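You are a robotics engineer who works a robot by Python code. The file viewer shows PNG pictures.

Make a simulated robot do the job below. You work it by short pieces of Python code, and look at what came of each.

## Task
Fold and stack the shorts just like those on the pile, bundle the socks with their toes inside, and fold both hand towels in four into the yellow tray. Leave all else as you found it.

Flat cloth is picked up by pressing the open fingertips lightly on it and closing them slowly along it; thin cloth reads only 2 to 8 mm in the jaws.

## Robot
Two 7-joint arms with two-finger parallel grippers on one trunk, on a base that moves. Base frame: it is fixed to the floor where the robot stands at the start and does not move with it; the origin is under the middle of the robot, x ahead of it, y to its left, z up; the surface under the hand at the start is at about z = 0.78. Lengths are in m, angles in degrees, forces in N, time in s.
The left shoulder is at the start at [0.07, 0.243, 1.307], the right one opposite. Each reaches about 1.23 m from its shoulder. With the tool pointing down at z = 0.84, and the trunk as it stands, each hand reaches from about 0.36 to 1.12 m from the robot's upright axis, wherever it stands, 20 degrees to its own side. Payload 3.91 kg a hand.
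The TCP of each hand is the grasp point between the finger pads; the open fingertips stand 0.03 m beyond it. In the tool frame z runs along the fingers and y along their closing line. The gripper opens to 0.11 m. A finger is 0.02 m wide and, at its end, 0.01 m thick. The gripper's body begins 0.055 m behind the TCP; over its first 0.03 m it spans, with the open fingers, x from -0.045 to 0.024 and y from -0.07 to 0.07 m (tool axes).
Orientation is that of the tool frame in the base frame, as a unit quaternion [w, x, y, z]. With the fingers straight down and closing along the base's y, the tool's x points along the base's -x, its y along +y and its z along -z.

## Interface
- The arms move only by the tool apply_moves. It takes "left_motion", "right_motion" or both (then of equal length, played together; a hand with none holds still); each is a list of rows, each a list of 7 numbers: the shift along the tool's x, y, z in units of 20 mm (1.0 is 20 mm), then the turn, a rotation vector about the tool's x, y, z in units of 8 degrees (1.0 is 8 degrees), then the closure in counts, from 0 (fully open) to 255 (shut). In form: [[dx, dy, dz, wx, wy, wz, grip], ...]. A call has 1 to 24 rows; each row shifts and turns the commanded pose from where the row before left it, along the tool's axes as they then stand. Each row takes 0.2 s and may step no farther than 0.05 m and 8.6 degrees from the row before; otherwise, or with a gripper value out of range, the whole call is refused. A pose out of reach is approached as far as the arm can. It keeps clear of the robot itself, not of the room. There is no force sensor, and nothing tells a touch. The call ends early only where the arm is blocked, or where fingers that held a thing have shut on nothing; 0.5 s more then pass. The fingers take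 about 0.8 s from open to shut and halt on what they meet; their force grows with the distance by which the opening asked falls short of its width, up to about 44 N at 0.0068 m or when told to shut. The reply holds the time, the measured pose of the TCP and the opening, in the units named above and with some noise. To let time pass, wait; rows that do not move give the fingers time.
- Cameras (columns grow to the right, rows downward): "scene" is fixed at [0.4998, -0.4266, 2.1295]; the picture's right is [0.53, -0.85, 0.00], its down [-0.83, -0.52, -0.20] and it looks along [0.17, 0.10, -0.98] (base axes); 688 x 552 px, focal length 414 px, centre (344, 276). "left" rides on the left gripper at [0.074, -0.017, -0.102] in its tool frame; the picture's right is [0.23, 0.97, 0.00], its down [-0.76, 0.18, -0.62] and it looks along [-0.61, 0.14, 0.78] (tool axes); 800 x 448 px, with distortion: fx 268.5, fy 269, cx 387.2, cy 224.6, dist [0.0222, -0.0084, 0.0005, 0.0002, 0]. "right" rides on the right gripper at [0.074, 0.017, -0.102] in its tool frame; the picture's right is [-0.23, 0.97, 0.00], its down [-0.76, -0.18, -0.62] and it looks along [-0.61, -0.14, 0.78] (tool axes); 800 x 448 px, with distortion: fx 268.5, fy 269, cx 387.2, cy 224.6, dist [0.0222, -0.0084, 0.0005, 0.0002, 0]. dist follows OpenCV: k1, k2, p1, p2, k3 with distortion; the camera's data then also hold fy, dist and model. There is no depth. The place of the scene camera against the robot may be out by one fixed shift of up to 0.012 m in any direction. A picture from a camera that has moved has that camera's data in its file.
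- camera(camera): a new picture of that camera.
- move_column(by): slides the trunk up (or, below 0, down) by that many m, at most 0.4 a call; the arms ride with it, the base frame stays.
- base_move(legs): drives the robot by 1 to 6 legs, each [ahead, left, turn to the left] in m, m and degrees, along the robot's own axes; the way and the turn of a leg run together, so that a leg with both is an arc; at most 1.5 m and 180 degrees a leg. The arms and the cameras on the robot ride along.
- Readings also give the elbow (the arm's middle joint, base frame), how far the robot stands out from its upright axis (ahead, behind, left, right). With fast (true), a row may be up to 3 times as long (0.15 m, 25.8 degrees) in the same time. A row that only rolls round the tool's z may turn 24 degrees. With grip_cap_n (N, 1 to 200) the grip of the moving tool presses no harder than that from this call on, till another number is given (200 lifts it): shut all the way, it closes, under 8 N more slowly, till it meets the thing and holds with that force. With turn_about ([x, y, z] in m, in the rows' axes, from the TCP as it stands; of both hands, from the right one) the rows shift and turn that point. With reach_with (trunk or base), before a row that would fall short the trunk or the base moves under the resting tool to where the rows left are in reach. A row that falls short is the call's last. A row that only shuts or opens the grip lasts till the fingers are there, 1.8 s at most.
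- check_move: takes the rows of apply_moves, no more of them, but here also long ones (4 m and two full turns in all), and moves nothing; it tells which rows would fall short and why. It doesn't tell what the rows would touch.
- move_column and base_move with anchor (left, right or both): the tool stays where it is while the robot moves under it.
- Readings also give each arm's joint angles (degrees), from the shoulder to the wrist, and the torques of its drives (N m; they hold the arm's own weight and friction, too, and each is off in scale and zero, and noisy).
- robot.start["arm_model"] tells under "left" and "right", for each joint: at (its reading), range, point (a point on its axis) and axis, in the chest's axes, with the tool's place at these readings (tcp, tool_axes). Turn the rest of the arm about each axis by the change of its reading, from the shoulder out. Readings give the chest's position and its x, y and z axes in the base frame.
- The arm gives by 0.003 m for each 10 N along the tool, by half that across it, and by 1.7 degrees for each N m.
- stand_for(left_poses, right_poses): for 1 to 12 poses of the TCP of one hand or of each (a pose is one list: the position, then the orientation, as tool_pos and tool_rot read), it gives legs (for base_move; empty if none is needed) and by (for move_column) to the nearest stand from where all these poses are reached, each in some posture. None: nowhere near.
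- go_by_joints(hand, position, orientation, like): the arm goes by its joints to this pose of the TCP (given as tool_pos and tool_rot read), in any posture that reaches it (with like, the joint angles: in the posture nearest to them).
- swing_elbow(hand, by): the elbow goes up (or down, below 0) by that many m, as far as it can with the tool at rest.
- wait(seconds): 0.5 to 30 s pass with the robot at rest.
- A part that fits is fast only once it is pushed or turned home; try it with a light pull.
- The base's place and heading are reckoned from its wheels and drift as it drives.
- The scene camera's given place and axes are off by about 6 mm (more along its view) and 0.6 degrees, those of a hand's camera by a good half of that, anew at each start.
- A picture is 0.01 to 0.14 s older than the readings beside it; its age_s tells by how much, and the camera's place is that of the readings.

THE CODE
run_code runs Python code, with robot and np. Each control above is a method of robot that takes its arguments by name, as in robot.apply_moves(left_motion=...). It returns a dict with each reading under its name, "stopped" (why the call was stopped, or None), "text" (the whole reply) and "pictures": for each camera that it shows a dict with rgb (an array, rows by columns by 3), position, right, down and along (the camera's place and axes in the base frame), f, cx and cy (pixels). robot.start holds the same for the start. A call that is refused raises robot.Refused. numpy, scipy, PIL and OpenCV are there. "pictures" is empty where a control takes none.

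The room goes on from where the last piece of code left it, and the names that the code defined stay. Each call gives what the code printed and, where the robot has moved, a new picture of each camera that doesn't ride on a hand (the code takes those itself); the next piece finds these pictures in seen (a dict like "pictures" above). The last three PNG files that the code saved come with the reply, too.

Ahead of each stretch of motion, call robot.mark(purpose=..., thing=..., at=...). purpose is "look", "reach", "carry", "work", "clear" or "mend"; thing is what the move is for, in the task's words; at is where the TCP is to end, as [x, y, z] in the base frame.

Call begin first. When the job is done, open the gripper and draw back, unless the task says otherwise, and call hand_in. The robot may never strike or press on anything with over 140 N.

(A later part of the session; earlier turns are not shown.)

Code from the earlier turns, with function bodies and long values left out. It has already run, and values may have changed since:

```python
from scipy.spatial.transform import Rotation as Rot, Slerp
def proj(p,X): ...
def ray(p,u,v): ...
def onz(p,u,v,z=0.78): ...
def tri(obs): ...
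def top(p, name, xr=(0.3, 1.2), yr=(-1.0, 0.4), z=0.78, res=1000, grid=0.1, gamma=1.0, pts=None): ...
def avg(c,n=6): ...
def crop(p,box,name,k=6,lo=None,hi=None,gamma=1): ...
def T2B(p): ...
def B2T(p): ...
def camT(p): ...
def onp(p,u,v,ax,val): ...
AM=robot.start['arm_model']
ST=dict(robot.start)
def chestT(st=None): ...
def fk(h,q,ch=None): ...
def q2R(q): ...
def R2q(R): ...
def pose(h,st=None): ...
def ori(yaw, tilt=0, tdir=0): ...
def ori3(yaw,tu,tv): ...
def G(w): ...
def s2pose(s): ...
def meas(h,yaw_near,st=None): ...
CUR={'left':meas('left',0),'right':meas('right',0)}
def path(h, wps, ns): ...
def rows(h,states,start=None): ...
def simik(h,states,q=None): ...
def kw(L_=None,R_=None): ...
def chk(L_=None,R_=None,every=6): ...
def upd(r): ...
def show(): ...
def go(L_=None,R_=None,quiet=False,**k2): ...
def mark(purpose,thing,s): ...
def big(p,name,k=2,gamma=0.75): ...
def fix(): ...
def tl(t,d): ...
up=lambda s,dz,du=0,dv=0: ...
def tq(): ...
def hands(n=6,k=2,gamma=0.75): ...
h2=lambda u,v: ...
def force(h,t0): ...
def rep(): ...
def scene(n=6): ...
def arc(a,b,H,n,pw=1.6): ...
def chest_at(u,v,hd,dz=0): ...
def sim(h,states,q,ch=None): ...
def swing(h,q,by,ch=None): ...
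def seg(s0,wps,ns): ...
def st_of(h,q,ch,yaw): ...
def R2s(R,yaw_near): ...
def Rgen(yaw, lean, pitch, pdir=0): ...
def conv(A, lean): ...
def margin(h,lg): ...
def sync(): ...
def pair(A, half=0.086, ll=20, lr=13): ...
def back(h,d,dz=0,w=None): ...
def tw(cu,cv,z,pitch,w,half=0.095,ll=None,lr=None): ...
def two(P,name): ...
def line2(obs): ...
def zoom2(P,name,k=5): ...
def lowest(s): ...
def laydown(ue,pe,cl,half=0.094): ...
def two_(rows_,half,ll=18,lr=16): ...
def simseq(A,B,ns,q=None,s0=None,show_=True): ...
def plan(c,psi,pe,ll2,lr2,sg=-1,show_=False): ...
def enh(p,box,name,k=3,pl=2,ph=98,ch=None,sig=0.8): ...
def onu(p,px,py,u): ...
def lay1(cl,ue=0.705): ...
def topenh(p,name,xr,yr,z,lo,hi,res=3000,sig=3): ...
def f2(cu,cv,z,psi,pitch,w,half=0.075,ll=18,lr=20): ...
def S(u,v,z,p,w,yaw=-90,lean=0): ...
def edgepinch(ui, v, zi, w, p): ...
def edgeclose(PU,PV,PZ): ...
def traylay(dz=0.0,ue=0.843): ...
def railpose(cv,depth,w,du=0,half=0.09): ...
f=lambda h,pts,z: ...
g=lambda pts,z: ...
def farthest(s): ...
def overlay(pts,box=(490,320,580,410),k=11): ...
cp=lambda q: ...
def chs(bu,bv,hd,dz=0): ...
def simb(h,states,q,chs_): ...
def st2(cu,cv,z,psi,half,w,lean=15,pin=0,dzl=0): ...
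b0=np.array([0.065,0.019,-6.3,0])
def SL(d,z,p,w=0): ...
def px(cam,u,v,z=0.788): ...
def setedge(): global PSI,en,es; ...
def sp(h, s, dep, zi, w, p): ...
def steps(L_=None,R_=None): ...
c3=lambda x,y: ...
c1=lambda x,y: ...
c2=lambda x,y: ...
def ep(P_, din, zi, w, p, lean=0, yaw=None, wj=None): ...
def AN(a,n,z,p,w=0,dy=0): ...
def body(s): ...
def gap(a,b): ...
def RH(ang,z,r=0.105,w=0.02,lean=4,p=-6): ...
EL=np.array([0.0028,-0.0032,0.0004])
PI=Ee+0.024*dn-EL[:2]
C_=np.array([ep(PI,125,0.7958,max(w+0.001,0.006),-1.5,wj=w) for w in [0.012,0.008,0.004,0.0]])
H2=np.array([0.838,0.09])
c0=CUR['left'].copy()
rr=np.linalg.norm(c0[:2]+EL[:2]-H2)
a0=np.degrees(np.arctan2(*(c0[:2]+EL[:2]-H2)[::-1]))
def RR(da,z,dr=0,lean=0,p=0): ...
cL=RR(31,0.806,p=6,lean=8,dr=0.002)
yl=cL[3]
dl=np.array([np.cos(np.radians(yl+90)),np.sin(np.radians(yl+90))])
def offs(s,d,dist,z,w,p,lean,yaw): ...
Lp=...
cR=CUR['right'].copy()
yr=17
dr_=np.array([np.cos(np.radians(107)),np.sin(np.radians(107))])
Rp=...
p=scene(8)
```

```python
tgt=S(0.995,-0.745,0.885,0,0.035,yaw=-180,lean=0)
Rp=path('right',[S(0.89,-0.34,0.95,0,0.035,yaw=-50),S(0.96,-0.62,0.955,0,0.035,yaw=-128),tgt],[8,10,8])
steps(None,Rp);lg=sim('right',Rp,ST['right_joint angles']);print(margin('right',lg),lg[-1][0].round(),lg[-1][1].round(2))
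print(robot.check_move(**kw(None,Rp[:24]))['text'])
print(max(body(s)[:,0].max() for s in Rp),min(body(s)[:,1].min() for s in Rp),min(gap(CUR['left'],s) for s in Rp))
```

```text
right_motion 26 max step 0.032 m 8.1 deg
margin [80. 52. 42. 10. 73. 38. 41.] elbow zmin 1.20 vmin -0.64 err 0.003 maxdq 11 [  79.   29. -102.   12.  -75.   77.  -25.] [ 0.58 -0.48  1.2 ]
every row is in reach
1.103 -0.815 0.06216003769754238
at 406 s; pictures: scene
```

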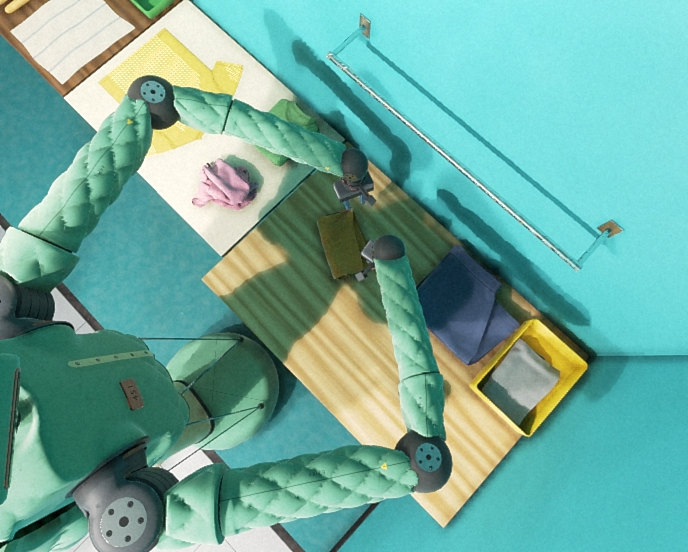

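```python
sync();CUR['right'][3]=9.2
def ride(s,b0,b1):
    d=b1[2]-b0[2];R=Rot.from_euler('z',d,degrees=True).as_matrix()[:2,:2]
    o=np.array(s,float);o[:2]=b1[:2]+R@(o[:2]-b0[:2]);o[2]+=b1[3]-b0[3];o[3]+=d;o[4:6]=R@o[4:6];return o
res=[]
for bu in (0.10,0.13):
 for bv in (-0.08,-0.12,-0.16):
  for hd in (-32,-38,-44):
   for dz in (-0.05,):
    b1=np.array([bu,bv,hd,dz]);c=chs(*b1);out=[]
    pk=st2(0.848,-0.03,0.79,62,0.088,0,0,15);up_=st2(0.848,-0.03,0.95,62,0.08,0,5,15);hi=st2(0.935,-0.74,0.97,0,0.08,0,14,12);lo=st2(0.935,-0.74,0.825,0,0.088,0,14,12)
    for i,h in enumerate(('left','right')):
        s0=ride(CUR[h],b0,b1)
        S_=seg(s0,[up_[i],pk[i],up_[i],hi[i],lo[i]],[12,4,4,16,4]);lg=sim(h,S_,ST[h+'_joint angles'],c)
        rg=np.array(AM[h]['range']);Q=np.array([l[0] for l in lg]);E_=np.array([l[1] for l in lg]);m=np.minimum(Q-rg[:,0],rg[:,1]-Q).min(0)
        out.append('%s m%s v%.2f z%.2f e%.3f'%(h[0],m.round().astype(int),E_[:,1].min(),E_[:,2].min(),max(l[2] for l in lg)))
    print(b1,*out)
```

```text
[  0.1   -0.08 -32.    -0.05] l m[ 63   0  21   0  79  14 109] v-0.37 z1.00 e0.650 r m[78 22 42 43 56 42 43] v-0.78 z1.13 e0.000
[  0.1   -0.08 -38.    -0.05] l m[ 61   6  19   0  76  28 113] v-0.39 z1.14 e0.280 r m[78 15 42 43 57 42 43] v-0.80 z1.13 e0.000
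[  0.1   -0.08 -44.    -0.05] l m[60  0 16  0 74  5 75] v-0.44 z1.07 e0.650 r m[79  9 43 42 58 42 43] v-0.81 z1.12 e0.000
[  0.1   -0.12 -32.    -0.05] l m[ 62   8  20   0  79  28 120] v-0.39 z1.19 e0.350 r m[78 18 41 43 55 41 44] v-0.82 z1.13 e0.000
[  0.1   -0.12 -38.    -0.05] l m[ 61   4  18   0  76  29 106] v-0.35 z1.15 e0.033 r m[78 12 42 42 56 41 44] v-0.84 z1.12 e0.000
[  0.1   -0.12 -44.    -0.05] l m[ 60  27  16   4  74  38 122] v-0.34 z1.14 e0.002 r m[79  6 42 42 57 41 44] v-0.85 z1.12 e0.000
[  0.1   -0.16 -32.    -0.05] l m[ 62   4  20   0  79  31 110] v-0.42 z1.15 e0.214 r m[78 15 41 43 54 40 44] v-0.86 z1.13 e0.000
[  0.1   -0.16 -38.    -0.05] l m[ 61  23  17   6  76  38 122] v-0.36 z1.14 e0.001 r m[78  8 41 42 55 40 44] v-0.88 z1.12 e0.000
[  0.1   -0.16 -44.    -0.05] l m[ 60  32  17  21  73  36 133] v-0.30 z1.17 e0.000 r m[79  2 42 41 55 40 44] v-0.89 z1.12 e0.000
[  0.13  -0.08 -32.    -0.05] l m[63  0 20  0 77 11 81] v-0.36 z1.12 e0.364 r m[78 24 41 40 54 41 43] v-0.79 z1.13 e0.000
[  0.13  -0.08 -38.    -0.05] l m[ 61  13  18   0  75  32 123] v-0.31 z1.18 e0.109 r m[78 17 42 41 55 41 43] v-0.80 z1.13 e0.000
[  0.13  -0.08 -44.    -0.05] l m[ 60  23  16   2  72  39 124] v-0.32 z1.15 e0.012 r m[79 11 42 40 56 42 43] v-0.81 z1.12 e0.000
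[  0.13  -0.12 -32.    -0.05] l m[ 62   8  19   0  77  30 122] v-0.39 z1.15 e0.223 r m[78 20 41 40 53 40 44] v-0.83 z1.13 e0.000
[  0.13  -0.12 -38.    -0.05] l m[ 61  19  17   3  75  38 123] v-0.32 z1.15 e0.010 r m[78 14 42 40 54 41 44] v-0.84 z1.12 e0.000
[  0.13  -0.12 -44.    -0.05] l m[ 60  34  16  18  72  38 133] v-0.29 z1.17 e0.000 r m[79  8 42 40 55 41 44] v-0.85 z1.12 e0.000
[  0.13  -0.16 -32.    -0.05] l m[ 62  14  19   3  78  38 122] v-0.32 z1.15 e0.008 r m[77 16 41 40 52 40 44] v-0.86 z1.13 e0.000
[  0.13  -0.16 -38.    -0.05] l m[ 61  32  17  21  75  39 132] v-0.29 z1.16 e0.000 r m[78 10 41 40 53 40 45] v-0.88 z1.12 e0.000
[  0.13  -0.16 -44.    -0.05] l m[ 60  30  16  18  72  36 133] v-0.27 z1.17 e0.000 r m[79  4 41 39 54 40 45] v-0.89 z1.12 e0.000
at 406 s; pictures: none, as the robot has not moved
```

```python
robot.mark(purpose='reach',thing='far end of the grey hand towel',at=[float(x) for x in T2B([0.995,-0.745,0.915])])
r=robot.base_move(legs=[[0.054,-0.034,0]]);upd(r);print(r['stopped'],r['robot x, y, heading']);sync();show();print(chestT()[0])
tgt=S(0.997,-0.745,0.88,0,0.035,yaw=-180,lean=0)
Rp=path('right',[S(0.92,-0.37,0.95,0,0.035,yaw=-50),S(0.97,-0.63,0.955,0,0.035,yaw=-128),tgt],[8,10,8])
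steps(None,Rp);lg=sim('right',Rp,ST['right_joint angles']);print(margin('right',lg),lg[-1][0].round(),lg[-1][1].round(2))
print(robot.check_move(**kw(None,Rp[:24]))['text'])
print(max(body(s)[:,0].max() for s in Rp),min(body(s)[:,1].min() for s in Rp),min(gap(CUR['left'],s) for s in Rp))
```

```text
None [0.1052, -0.0437, -18.1]
left tip [ 1.0018 -0.0242  0.8711 66.3578 -3.4314 -7.4001  0.0406] err mm [0. 0. 0.] elbow [0.72 0.38 1.28] q [  89.   27. -111.   80.  -80.   64.  -59.]
right tip [ 0.9037 -0.2085  0.8729  9.3301 -0.7488  6.3939  0.0358] err mm [0. 0. 0.] elbow [ 0.58 -0.59  1.25] q [  85.   35. -105.   94.  -92.   68. -137.]
[ 0.127  -0.02    1.3043]
right_motion 26 max step 0.029 m 8.1 deg
margin [79. 59. 42. 44. 73. 39. 41.] elbow zmin 1.25 vmin -0.70 err 0.000 maxdq 7 [  83.   45. -105.   46.  -80.   72.   -6.] [ 0.53 -0.66  1.25]
every row is in reach
1.105 -0.8150000000000002 0.06153661966153597
at 408 s; pictures: scene
```

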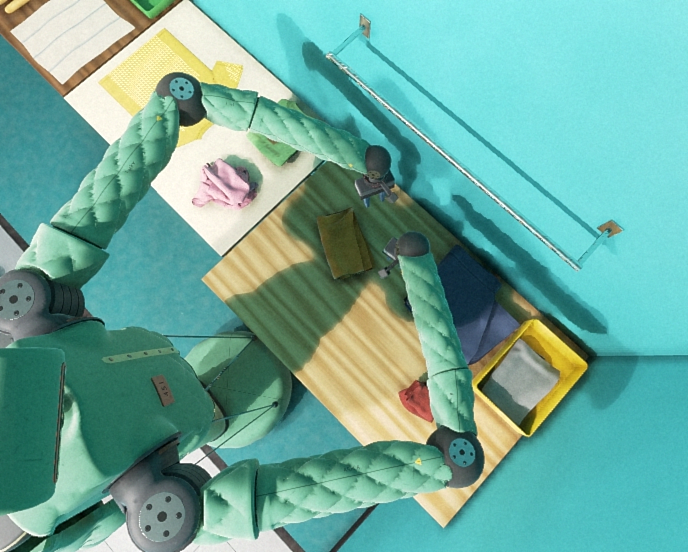

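```python
tgt=S(0.997,-0.745,0.88,0,0.035,yaw=-172,lean=0)
Rp=path('right',[S(0.92,-0.37,0.95,0,0.035,yaw=-52),S(0.97,-0.63,0.955,0,0.035,yaw=-121),tgt],[8,9,7])
steps(None,Rp);print(Rp[:6,:3].round(3))
go(None,Rp[:16],quiet=True);pm=camT(avg('right',6))
go(None,Rp[16:])
PR=camT(avg('right',10));big(PR,'b.png',2,0.7);big(pm,'a.png',2,0.7)
p=scene(8);top(p,'t.png',xr=(0.66,1.02),yr=(-0.24,0.12),z=0.80,res=2600,grid=0.05,gamma=0.7);
```

```text
right_motion 24 max step 0.033 m 7.8 deg
[[ 0.904 -0.225  0.887]
 [ 0.906 -0.243  0.9  ]
 [ 0.907 -0.262  0.913]
 [ 0.909 -0.282  0.924]
 [ 0.912 -0.302  0.934]
 [ 0.914 -0.324  0.942]]
left tip [ 1.0015 -0.0246  0.8712 66.3578 -3.4314 -7.4001  0.0406] err mm [-0.3 -0.4  0.1] elbow [0.72 0.38 1.28] q [  89.   28. -111.   80.  -80.   64.  -59.]
right tip [   0.9958   -0.7454    0.88   -172.0422    0.2257    0.0401    0.0358] err mm [-1.2 -0.4  0. ] elbow [ 0.51 -0.68  1.25] q [  84.   47. -104.   50.  -81.   72.  -11.]
at 414 s; pictures: scene, b.png, a.png, t.png
```

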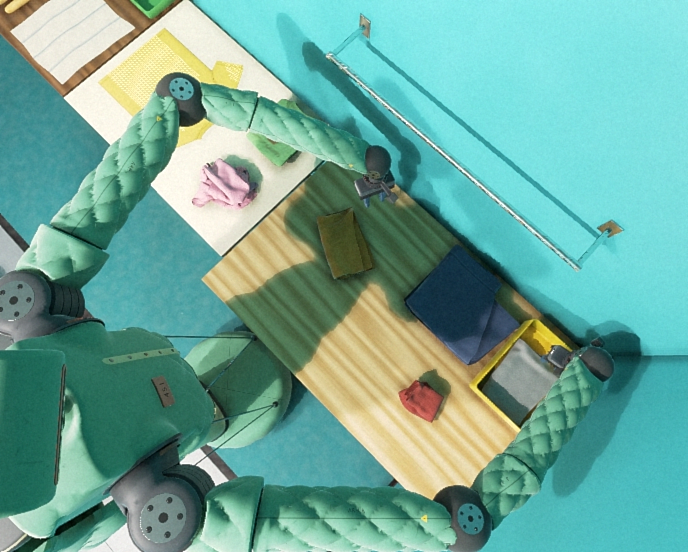

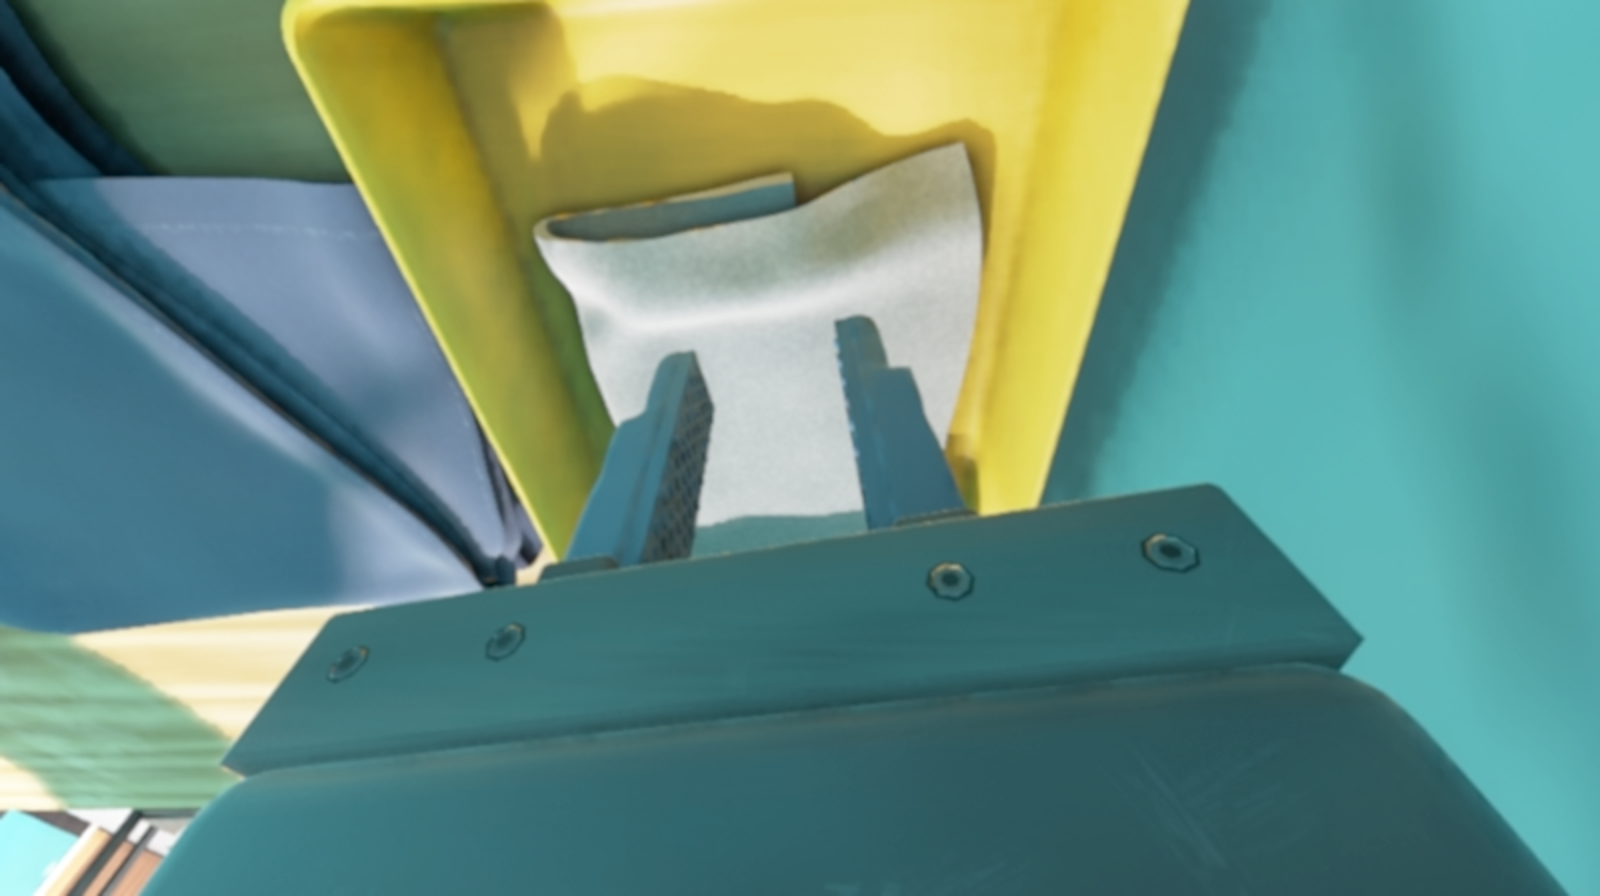

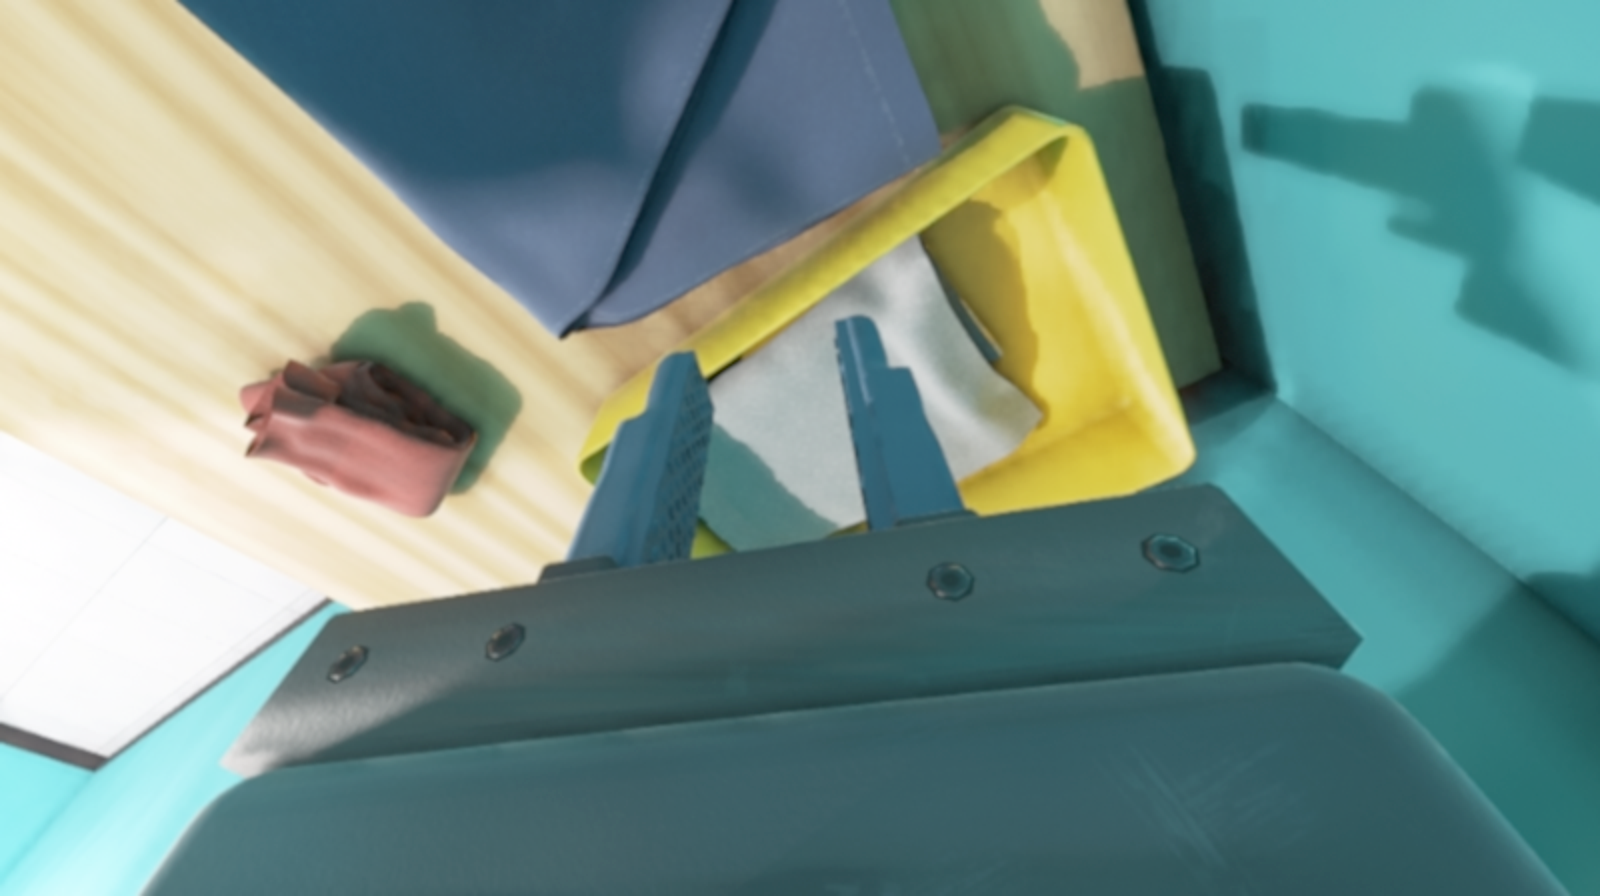

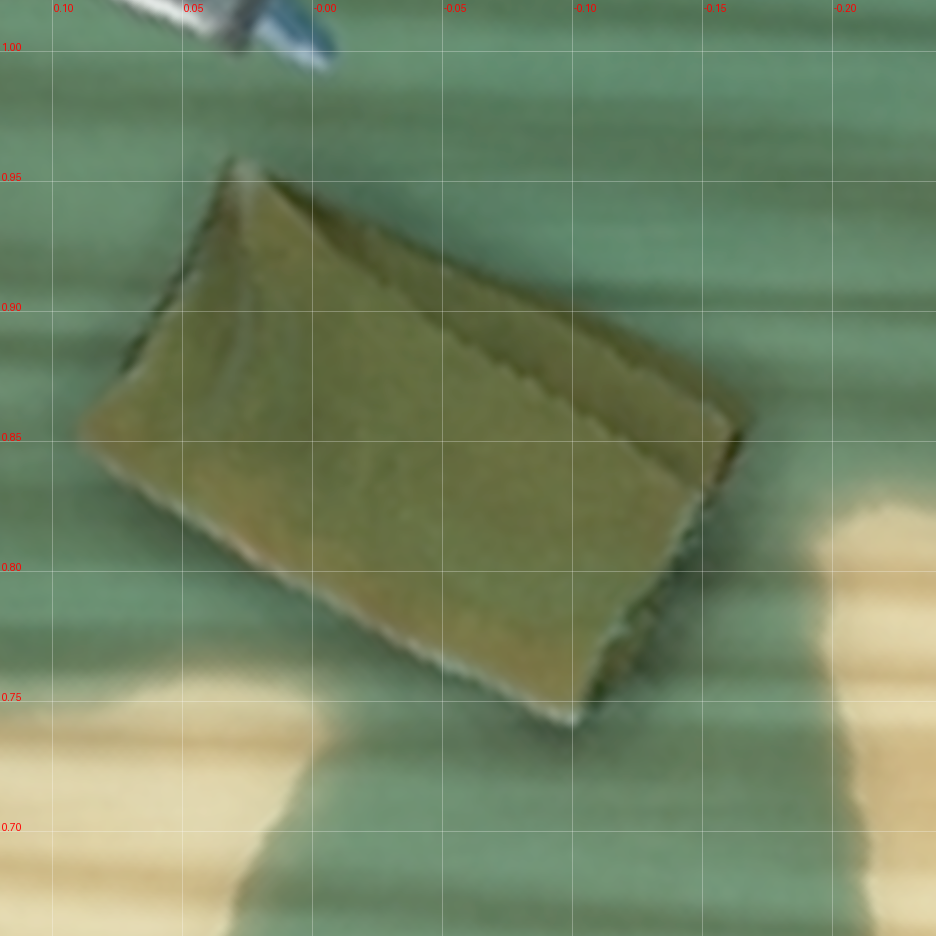

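```python
PR=camT(avg('right',16))
crop(PR,(250,50,510,220),'c.png',6,gamma=0.55)
print('bottom corner',tri([(PR,793/2,174/2),(pm,1003/2,357/2)]),onz(PR,793/2,174/2,0.791))
print('top corner',tri([(PR,963/2,143/2),(pm,1046/2,418/2)]),onz(PR,963/2,143/2,0.795))
print('tube',onz(PR,535/2,232/2,0.80))
top(PR,'t1.png',xr=(0.78,1.1),yr=(-0.88,-0.6),z=0.80,res=3200,grid=0.02,gamma=0.7);
```

```text
bottom corner (array([ 1.0259, -0.7559,  0.798 ]), [0.0016807378092831694, 0.0016807378092828463]) [ 1.0261 -0.7554  0.791 ]
top corner (array([ 1.0305, -0.8158,  0.798 ]), [0.001164087793771983, 0.001164087793771624]) [ 1.0311 -0.8162  0.795 ]
tube [ 1.0167 -0.6557  0.8   ]
at 414 s; pictures: c.png, t1.png
```

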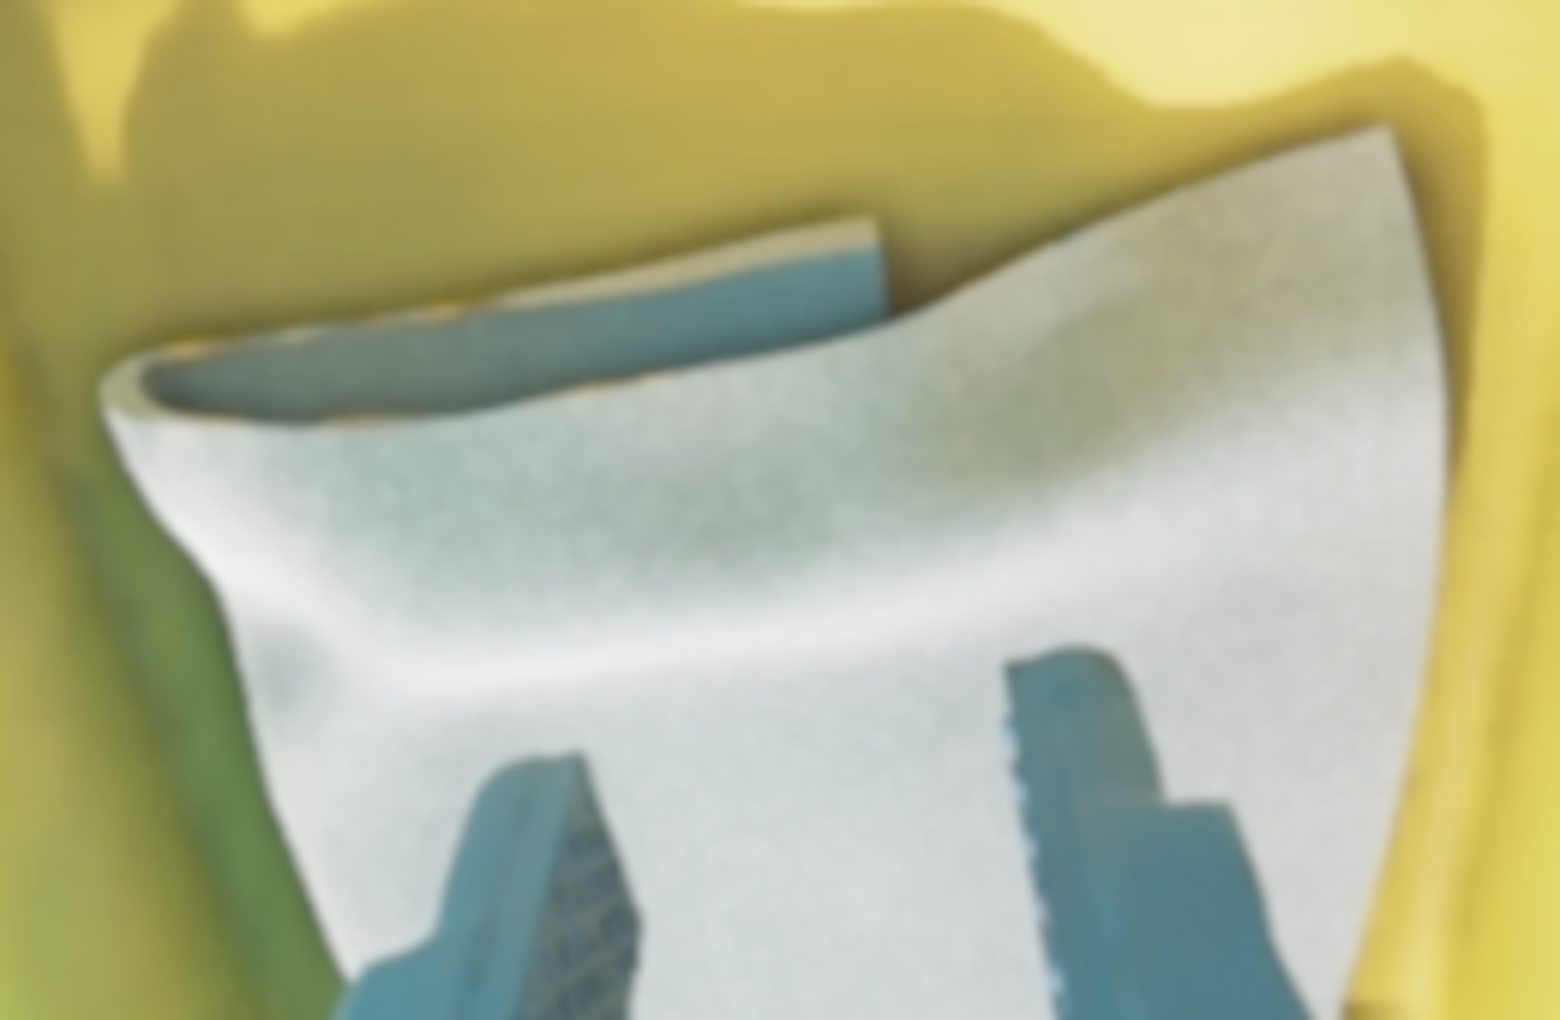

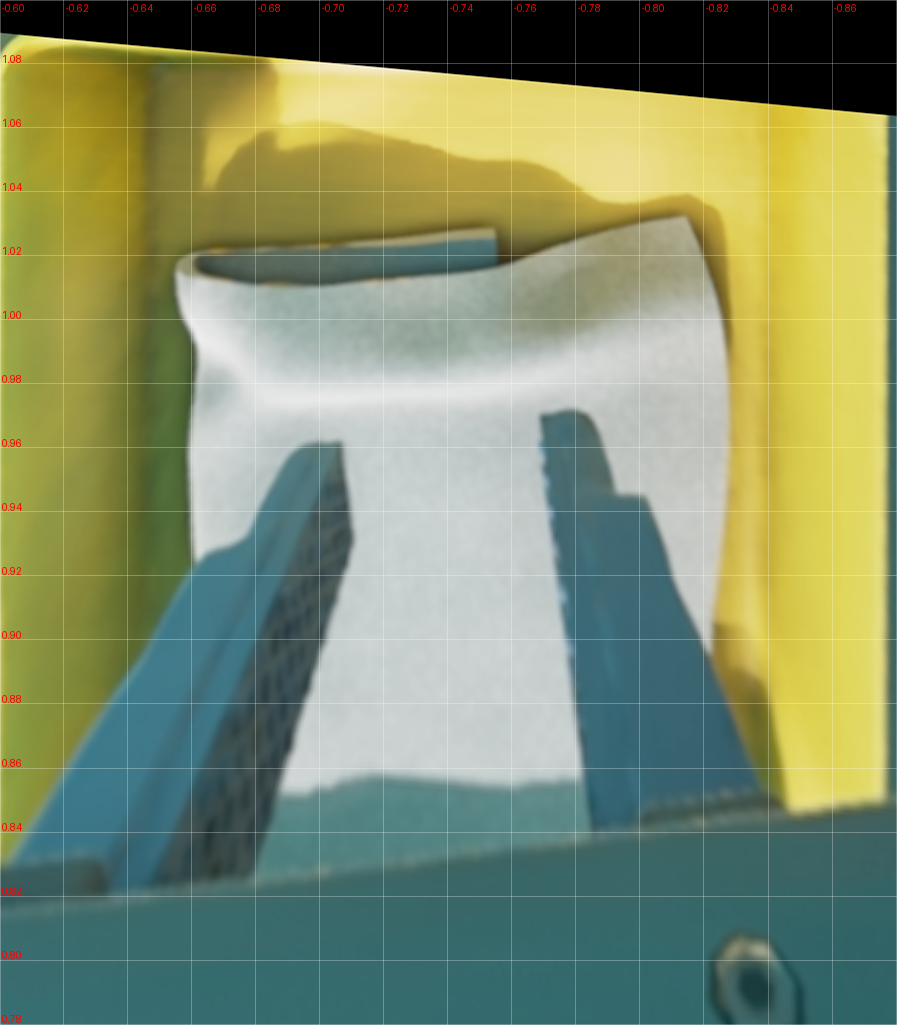

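```python
TV=-0.748
wps=[S(0.90,TV,0.875,0,0.02,yaw=-125),S(0.835,TV,0.84,0,0.008),S(0.83,TV,0.80,0,0.008),S(0.86,TV,0.795,5,0.008),S(0.90,TV,0.90,5,0),S(0.95,TV,1.02,5,0),S(0.96,TV,1.12,4,0),S(0.86,-0.52,1.13,0,0,yaw=-65),S(0.66,-0.27,1.09,-4,0,yaw=-15),S(0.615,-0.22,1.05,-6,0,yaw=0),S(0.615,0.10,0.80,-18,0,yaw=0)]
ns=[7,6,3,4,5,5,4,8,9,3,20]
S_=path('right',wps,ns)
for by in (0,0.08,-0.1):
    q=swing('right',ST['right_joint angles'],by) if by else ST['right_joint angles']
    lg=sim('right',S_,q);print(by,margin('right',lg))
    for i in np.cumsum(ns)-1: print('    ',S_[i][:4].round(2),lg[i][0].round(),lg[i][1].round(2))
```

```text
0 margin [68. 24. 34.  8. 59. 26. 74.] elbow zmin 1.18 vmin -0.76 err 0.000 maxdq 7
     [   0.9    -0.75    0.88 -125.  ] [  84.   58. -105.   67.  -85.   70.  -52.] [ 0.43 -0.74  1.26]
     [  0.84  -0.75   0.84 -90.  ] [  82.   64. -106.   76.  -88.   66.  -84.] [ 0.38 -0.76  1.26]
     [  0.83  -0.75   0.8  -90.  ] [  79.   63. -107.   75.  -88.   63.  -84.] [ 0.38 -0.76  1.24]
     [  0.86  -0.75   0.8  -90.  ] [  78.   62. -106.   73.  -88.   58.  -85.] [ 0.39 -0.75  1.24]
     [  0.9   -0.75   0.9  -90.  ] [  85.   61. -104.   72.  -87.   67.  -85.] [ 0.4  -0.75  1.27]
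     [  0.95  -0.75   1.02 -90.  ] [  92.   58. -102.   67.  -85.   76.  -87.] [ 0.44 -0.73  1.31]
     [  0.96  -0.75   1.12 -90.  ] [  98.   56. -100.   64.  -84.   85.  -88.] [ 0.44 -0.73  1.35]
     [  0.86  -0.52   1.13 -65.  ] [ 101.   60. -100.   97.  -84.   89.  -84.] [ 0.41 -0.74  1.36]
     [  0.66  -0.27   1.09 -15.  ] [ 100.   53. -101.  131.  -88.   88.  -94.] [ 0.46 -0.71  1.36]
     [ 0.62 -0.22  1.05 -0.  ] [  98.   48. -103.  136.  -93.   87.  -98.] [ 0.51 -0.68  1.35]
     [ 0.62  0.1   0.8  -0.  ] [  78.    1. -113.  105. -105.   89.  -77.] [ 0.69 -0.3   1.18]
0.08 margin [43. 15.  7.  8. 72. 42. 73.] elbow zmin 1.32 vmin -0.74 err 0.000 maxdq 7
     [   0.9    -0.75    0.88 -125.  ] [ 103.   51. -140.   67.  -64.   57.  -56.] [ 0.47 -0.71  1.35]
     [  0.84  -0.75   0.84 -90.  ] [ 103.   58. -140.   76.  -71.   54.  -86.] [ 0.42 -0.74  1.34]
     [  0.83  -0.75   0.8  -90.  ] [  99.   57. -140.   75.  -71.   51.  -87.] [ 0.43 -0.73  1.33]
     [  0.86  -0.75   0.8  -90.  ] [  97.   56. -138.   73.  -70.   46.  -88.] [ 0.44 -0.73  1.32]
     [  0.9   -0.75   0.9  -90.  ] [ 104.   55. -137.   72.  -69.   55.  -88.] [ 0.44 -0.73  1.36]
     [  0.95  -0.75   1.02 -90.  ] [ 110.   52. -135.   67.  -66.   64.  -91.] [ 0.46 -0.71  1.4 ]
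     [  0.96  -0.75   1.12 -90.  ] [ 116.   51. -134.   64.  -65.   73.  -92.] [ 0.46 -0.7   1.44]
     [  0.86  -0.52   1.13 -65.  ] [ 125.   53. -135.   97.  -71.   73.  -88.] [ 0.42 -0.71  1.48]
     [  0.66  -0.27   1.09 -15.  ] [ 126.   45. -130.  131.  -80.   69.  -96.] [ 0.46 -0.66  1.52]
     [ 0.62 -0.22  1.05 -0.  ] [ 122.   39. -130.  136.  -86.   66.  -98.] [ 0.51 -0.62  1.52]
     [ 0.62  0.1   0.8  -0.  ] [  95.   -8. -128.  105.  -91.   69.  -75.] [ 0.7  -0.21  1.32]
-0.1 margin [93. 29. 53.  8. 43.  4. 72.] elbow zmin 1.02 vmin -0.75 err 0.000 maxdq 7
     [   0.9    -0.75    0.88 -125.  ] [  60.   57.  -64.   67. -105.   84.  -53.] [ 0.4  -0.73  1.16]
     [  0.84  -0.75   0.84 -90.  ] [  55.   63.  -66.   76. -103.   79.  -85.] [ 0.35 -0.75  1.16]
     [  0.83  -0.75   0.8  -90.  ] [  53.   62.  -67.   75. -103.   76.  -85.] [ 0.35 -0.75  1.15]
     [  0.86  -0.75   0.8  -90.  ] [  53.   61.  -66.   73. -104.   71.  -86.] [ 0.36 -0.74  1.14]
     [  0.9   -0.75   0.9  -90.  ] [  60.   60.  -64.   72. -104.   80.  -87.] [ 0.38 -0.74  1.17]
     [  0.95  -0.75   1.02 -90.  ] [  70.   56.  -63.   67. -104.   90.  -88.] [ 0.43 -0.73  1.21]
     [  0.96  -0.75   1.12 -90.  ] [  77.   54.  -62.   64. -104.   98.  -89.] [ 0.45 -0.72  1.25]
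     [  0.86  -0.52   1.13 -65.  ] [ 74.  58. -63.  97. -97. 104. -84.] [ 0.42 -0.73  1.23]
     [  0.66  -0.27   1.09 -15.  ] [ 71.  52. -67. 131. -95. 107. -95.] [ 0.47 -0.7   1.2 ]
     [ 0.62 -0.22  1.05 -0.  ] [  69.   47.  -72.  136. -100.  108. -100.] [ 0.49 -0.67  1.17]
     [ 0.62  0.1   0.8  -0.  ] [  58.    6.  -94.  105. -121.  109.  -86.] [ 0.62 -0.33  1.02]
at 414 s; pictures: none, as the robot has not moved
```

```python
robot.mark(purpose='reach',thing='folded edge of the grey hand towel',at=[float(x) for x in T2B([0.835,TV,0.87])])
r=robot.base_move(legs=[[-0.058,0.034,0]]);upd(r);print(r['stopped'],r['robot x, y, heading']);sync();show();print(chestT()[0])
Rp=path('right',[S(0.875,-0.735,0.872,0,0.015,yaw=-125),S(0.835,TV,0.845,0,0.008)],[7,6])
steps(None,Rp);lg=sim('right',Rp,ST['right_joint angles']);print(margin('right',lg))
if min(l[1][1] for l in lg)>-0.725:
    go(None,Rp)
    t0={h:np.array(ST[h+'_joint torques']) for h in CUR}
    PR=camT(avg('right',10));big(PR,'b.png',2,0.6)
    top(PR,'t1.png',xr=(0.76,1.1),yr=(-0.88,-0.6),z=0.805,res=3000,grid=0.02,gamma=0.6)
```

```text
None [0.0581, 0.0083, -18.3]
left tip [ 0.9432  0.0201  0.876  66.3578 -3.1406 -7.7546  0.0406] err mm [0. 0. 0.] elbow [0.67 0.42 1.28] q [  89.   28. -111.   80.  -80.   64.  -59.]
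right tip [   0.9386   -0.7016    0.8881 -171.8131    0.2662   -0.1851    0.0358] err mm [0. 0. 0.] elbow [ 0.45 -0.64  1.26] q [  84.   47. -104.   51.  -81.   72.  -11.]
[0.0672 0.02   1.3054]
right_motion 13 max step 0.012 m 7.1 deg
margin [87. 70. 43. 47. 80. 43. 79.] elbow zmin 1.25 vmin -0.69 err 0.000 maxdq 7
left tip [ 0.947   0.0165  0.8726 66.3578 -3.4314 -7.4001  0.0406] err mm [ 3.8 -3.6 -3.4] elbow [0.67 0.42 1.28] q [  89.   28. -111.   80.  -80.   64.  -59.]
right tip [  0.8375  -0.7492   0.8399 -90.1404  -0.1782   0.1441   0.0081] err mm [ 2.5 -1.2 -5.1] elbow [ 0.36 -0.7   1.25] q [  81.   59. -103.   64.  -85.   69.  -91.]
at 419 s; pictures: scene, b.png, t1.png
```

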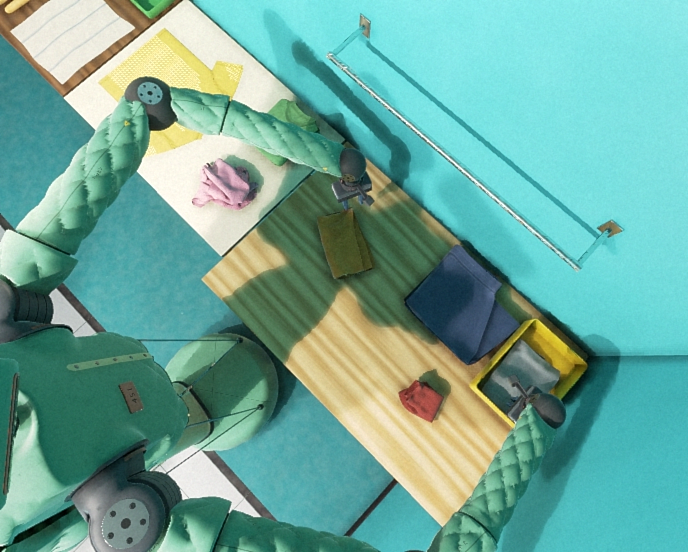

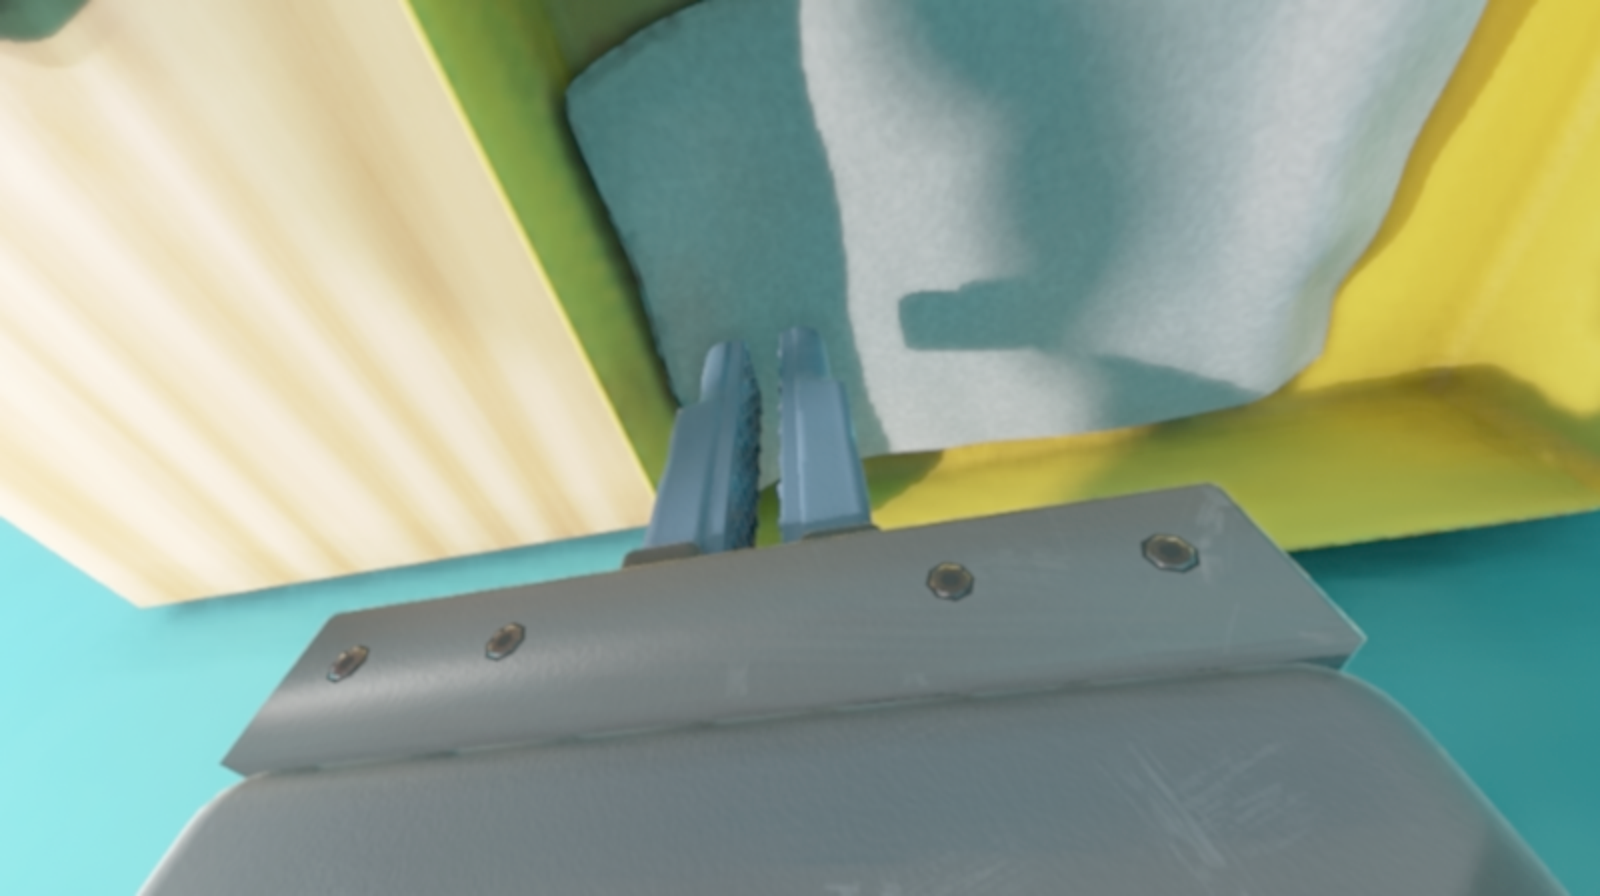

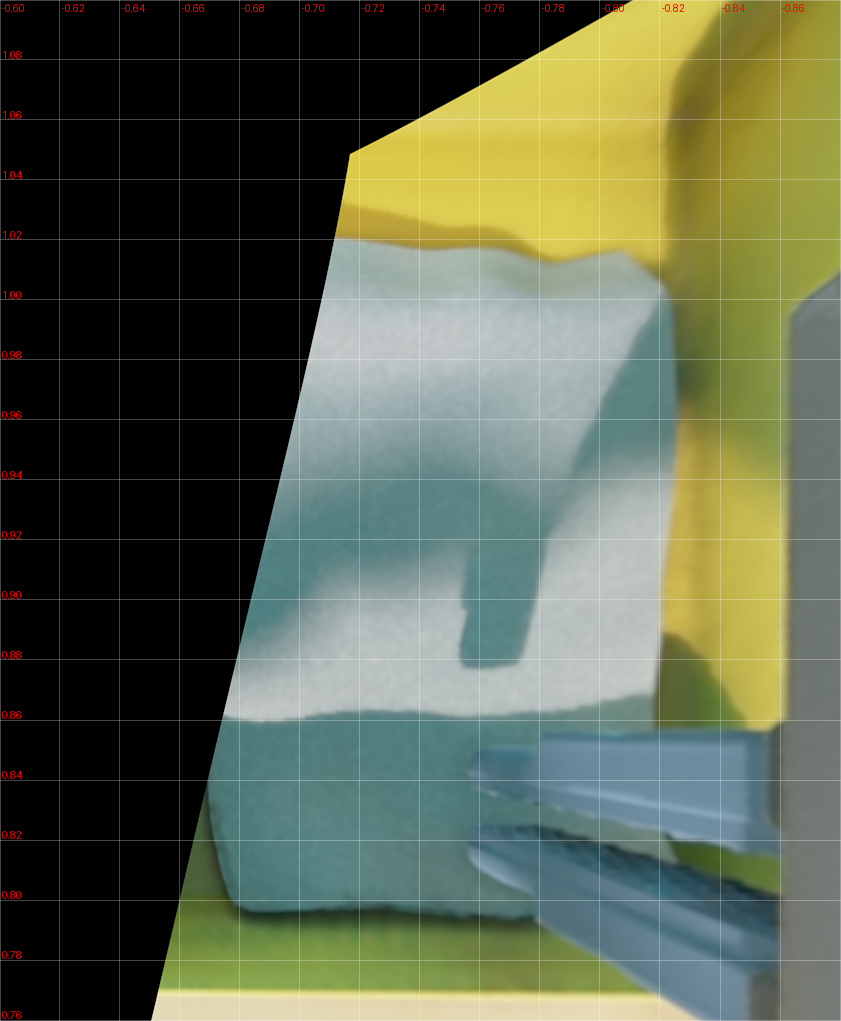

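```python
fix()
mark('mend','grey hand towel',S(0.862,TV,0.80,0,0.008))
go(None,path('right',[S(0.825,TV,0.812,0,0.008),S(0.825,TV,0.8005,0,0.008)],[3,3]),quiet=True);rep()
go(None,path('right',[S(0.863,TV,0.8005,0,0.008)],[6]),quiet=True);rep()
PR=camT(avg('right',10));big(PR,'b.png',2,0.6)
top(PR,'t1.png',xr=(0.76,1.1),yr=(-0.88,-0.6),z=0.803,res=3000,grid=0.02,gamma=0.6);
```

```text
left cmd z 0.8726 meas z 0.8727 err [-0.1  0.2  0.1] F [-1.6  0.4  1.3] w 0.0406
right cmd z 0.8005 meas z 0.8015 err [-0.2  0.4  1. ] F [ 3.4 -0.3  0.5] w 0.0081
left cmd z 0.8726 meas z 0.8724 err [ 0.1  0.  -0.2] F [ 2.3 -1.8 -2.4] w 0.0406
right cmd z 0.8005 meas z 0.8009 err [-1.4 -0.1  0.4] F [ 0.2  0.8 -0.7] w 0.0078
at 422 s; pictures: scene, b.png, t1.png
```

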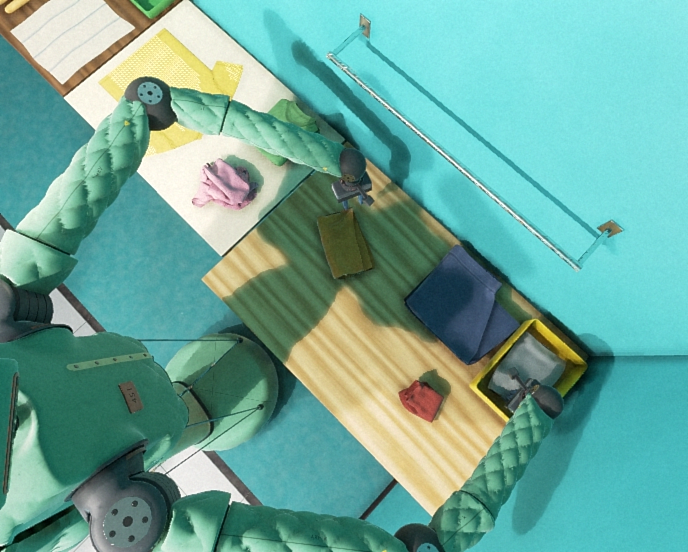

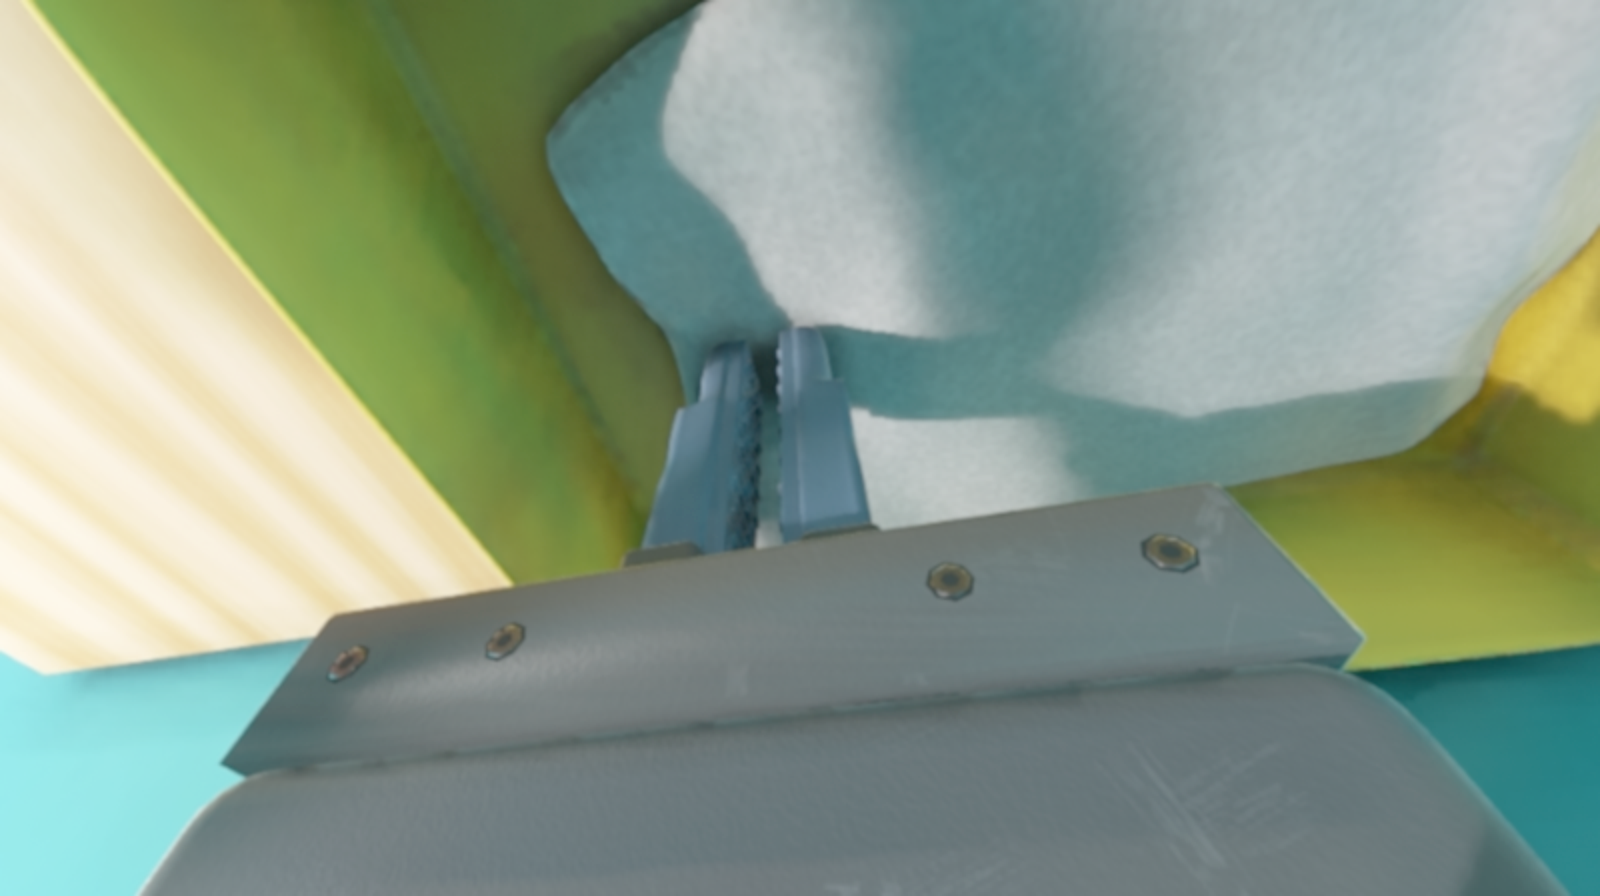

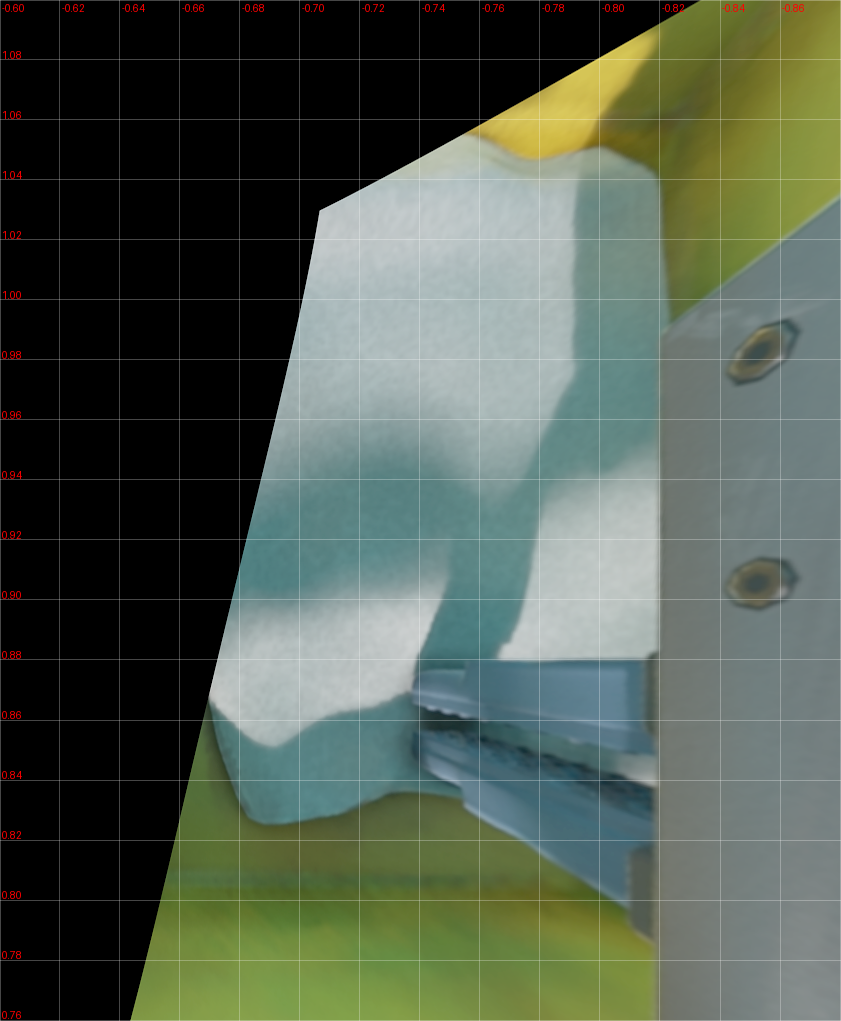

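```python
PU=0.867
Rp=path('right',[edgepinch(PU,TV,0.8005,0.012,-7),edgepinch(PU,TV,0.80,0.043,-7),edgepinch(PU,TV,0.7955,0.043,8)],[1,4,4])
steps(None,Rp)
go(None,Rp,quiet=True);rep()
PR=camT(avg('right',10));big(PR,'b.png',2,0.6);print(lowest(Rp[-1]))
```

```text
right_motion 9 max step 0.005 m 7.0 deg
left cmd z 0.8726 meas z 0.8730 err [-0.4  0.6  0.4] F [-1.1  0.2  0.5] w 0.0406
right cmd z 0.7925 meas z 0.7944 err [-0.6  0.1  1.9] F [2.2 0.7 3.3] w 0.0426
(np.float64(0.8669), np.float64(0.7881))
at 425 s; pictures: scene, b.png
```

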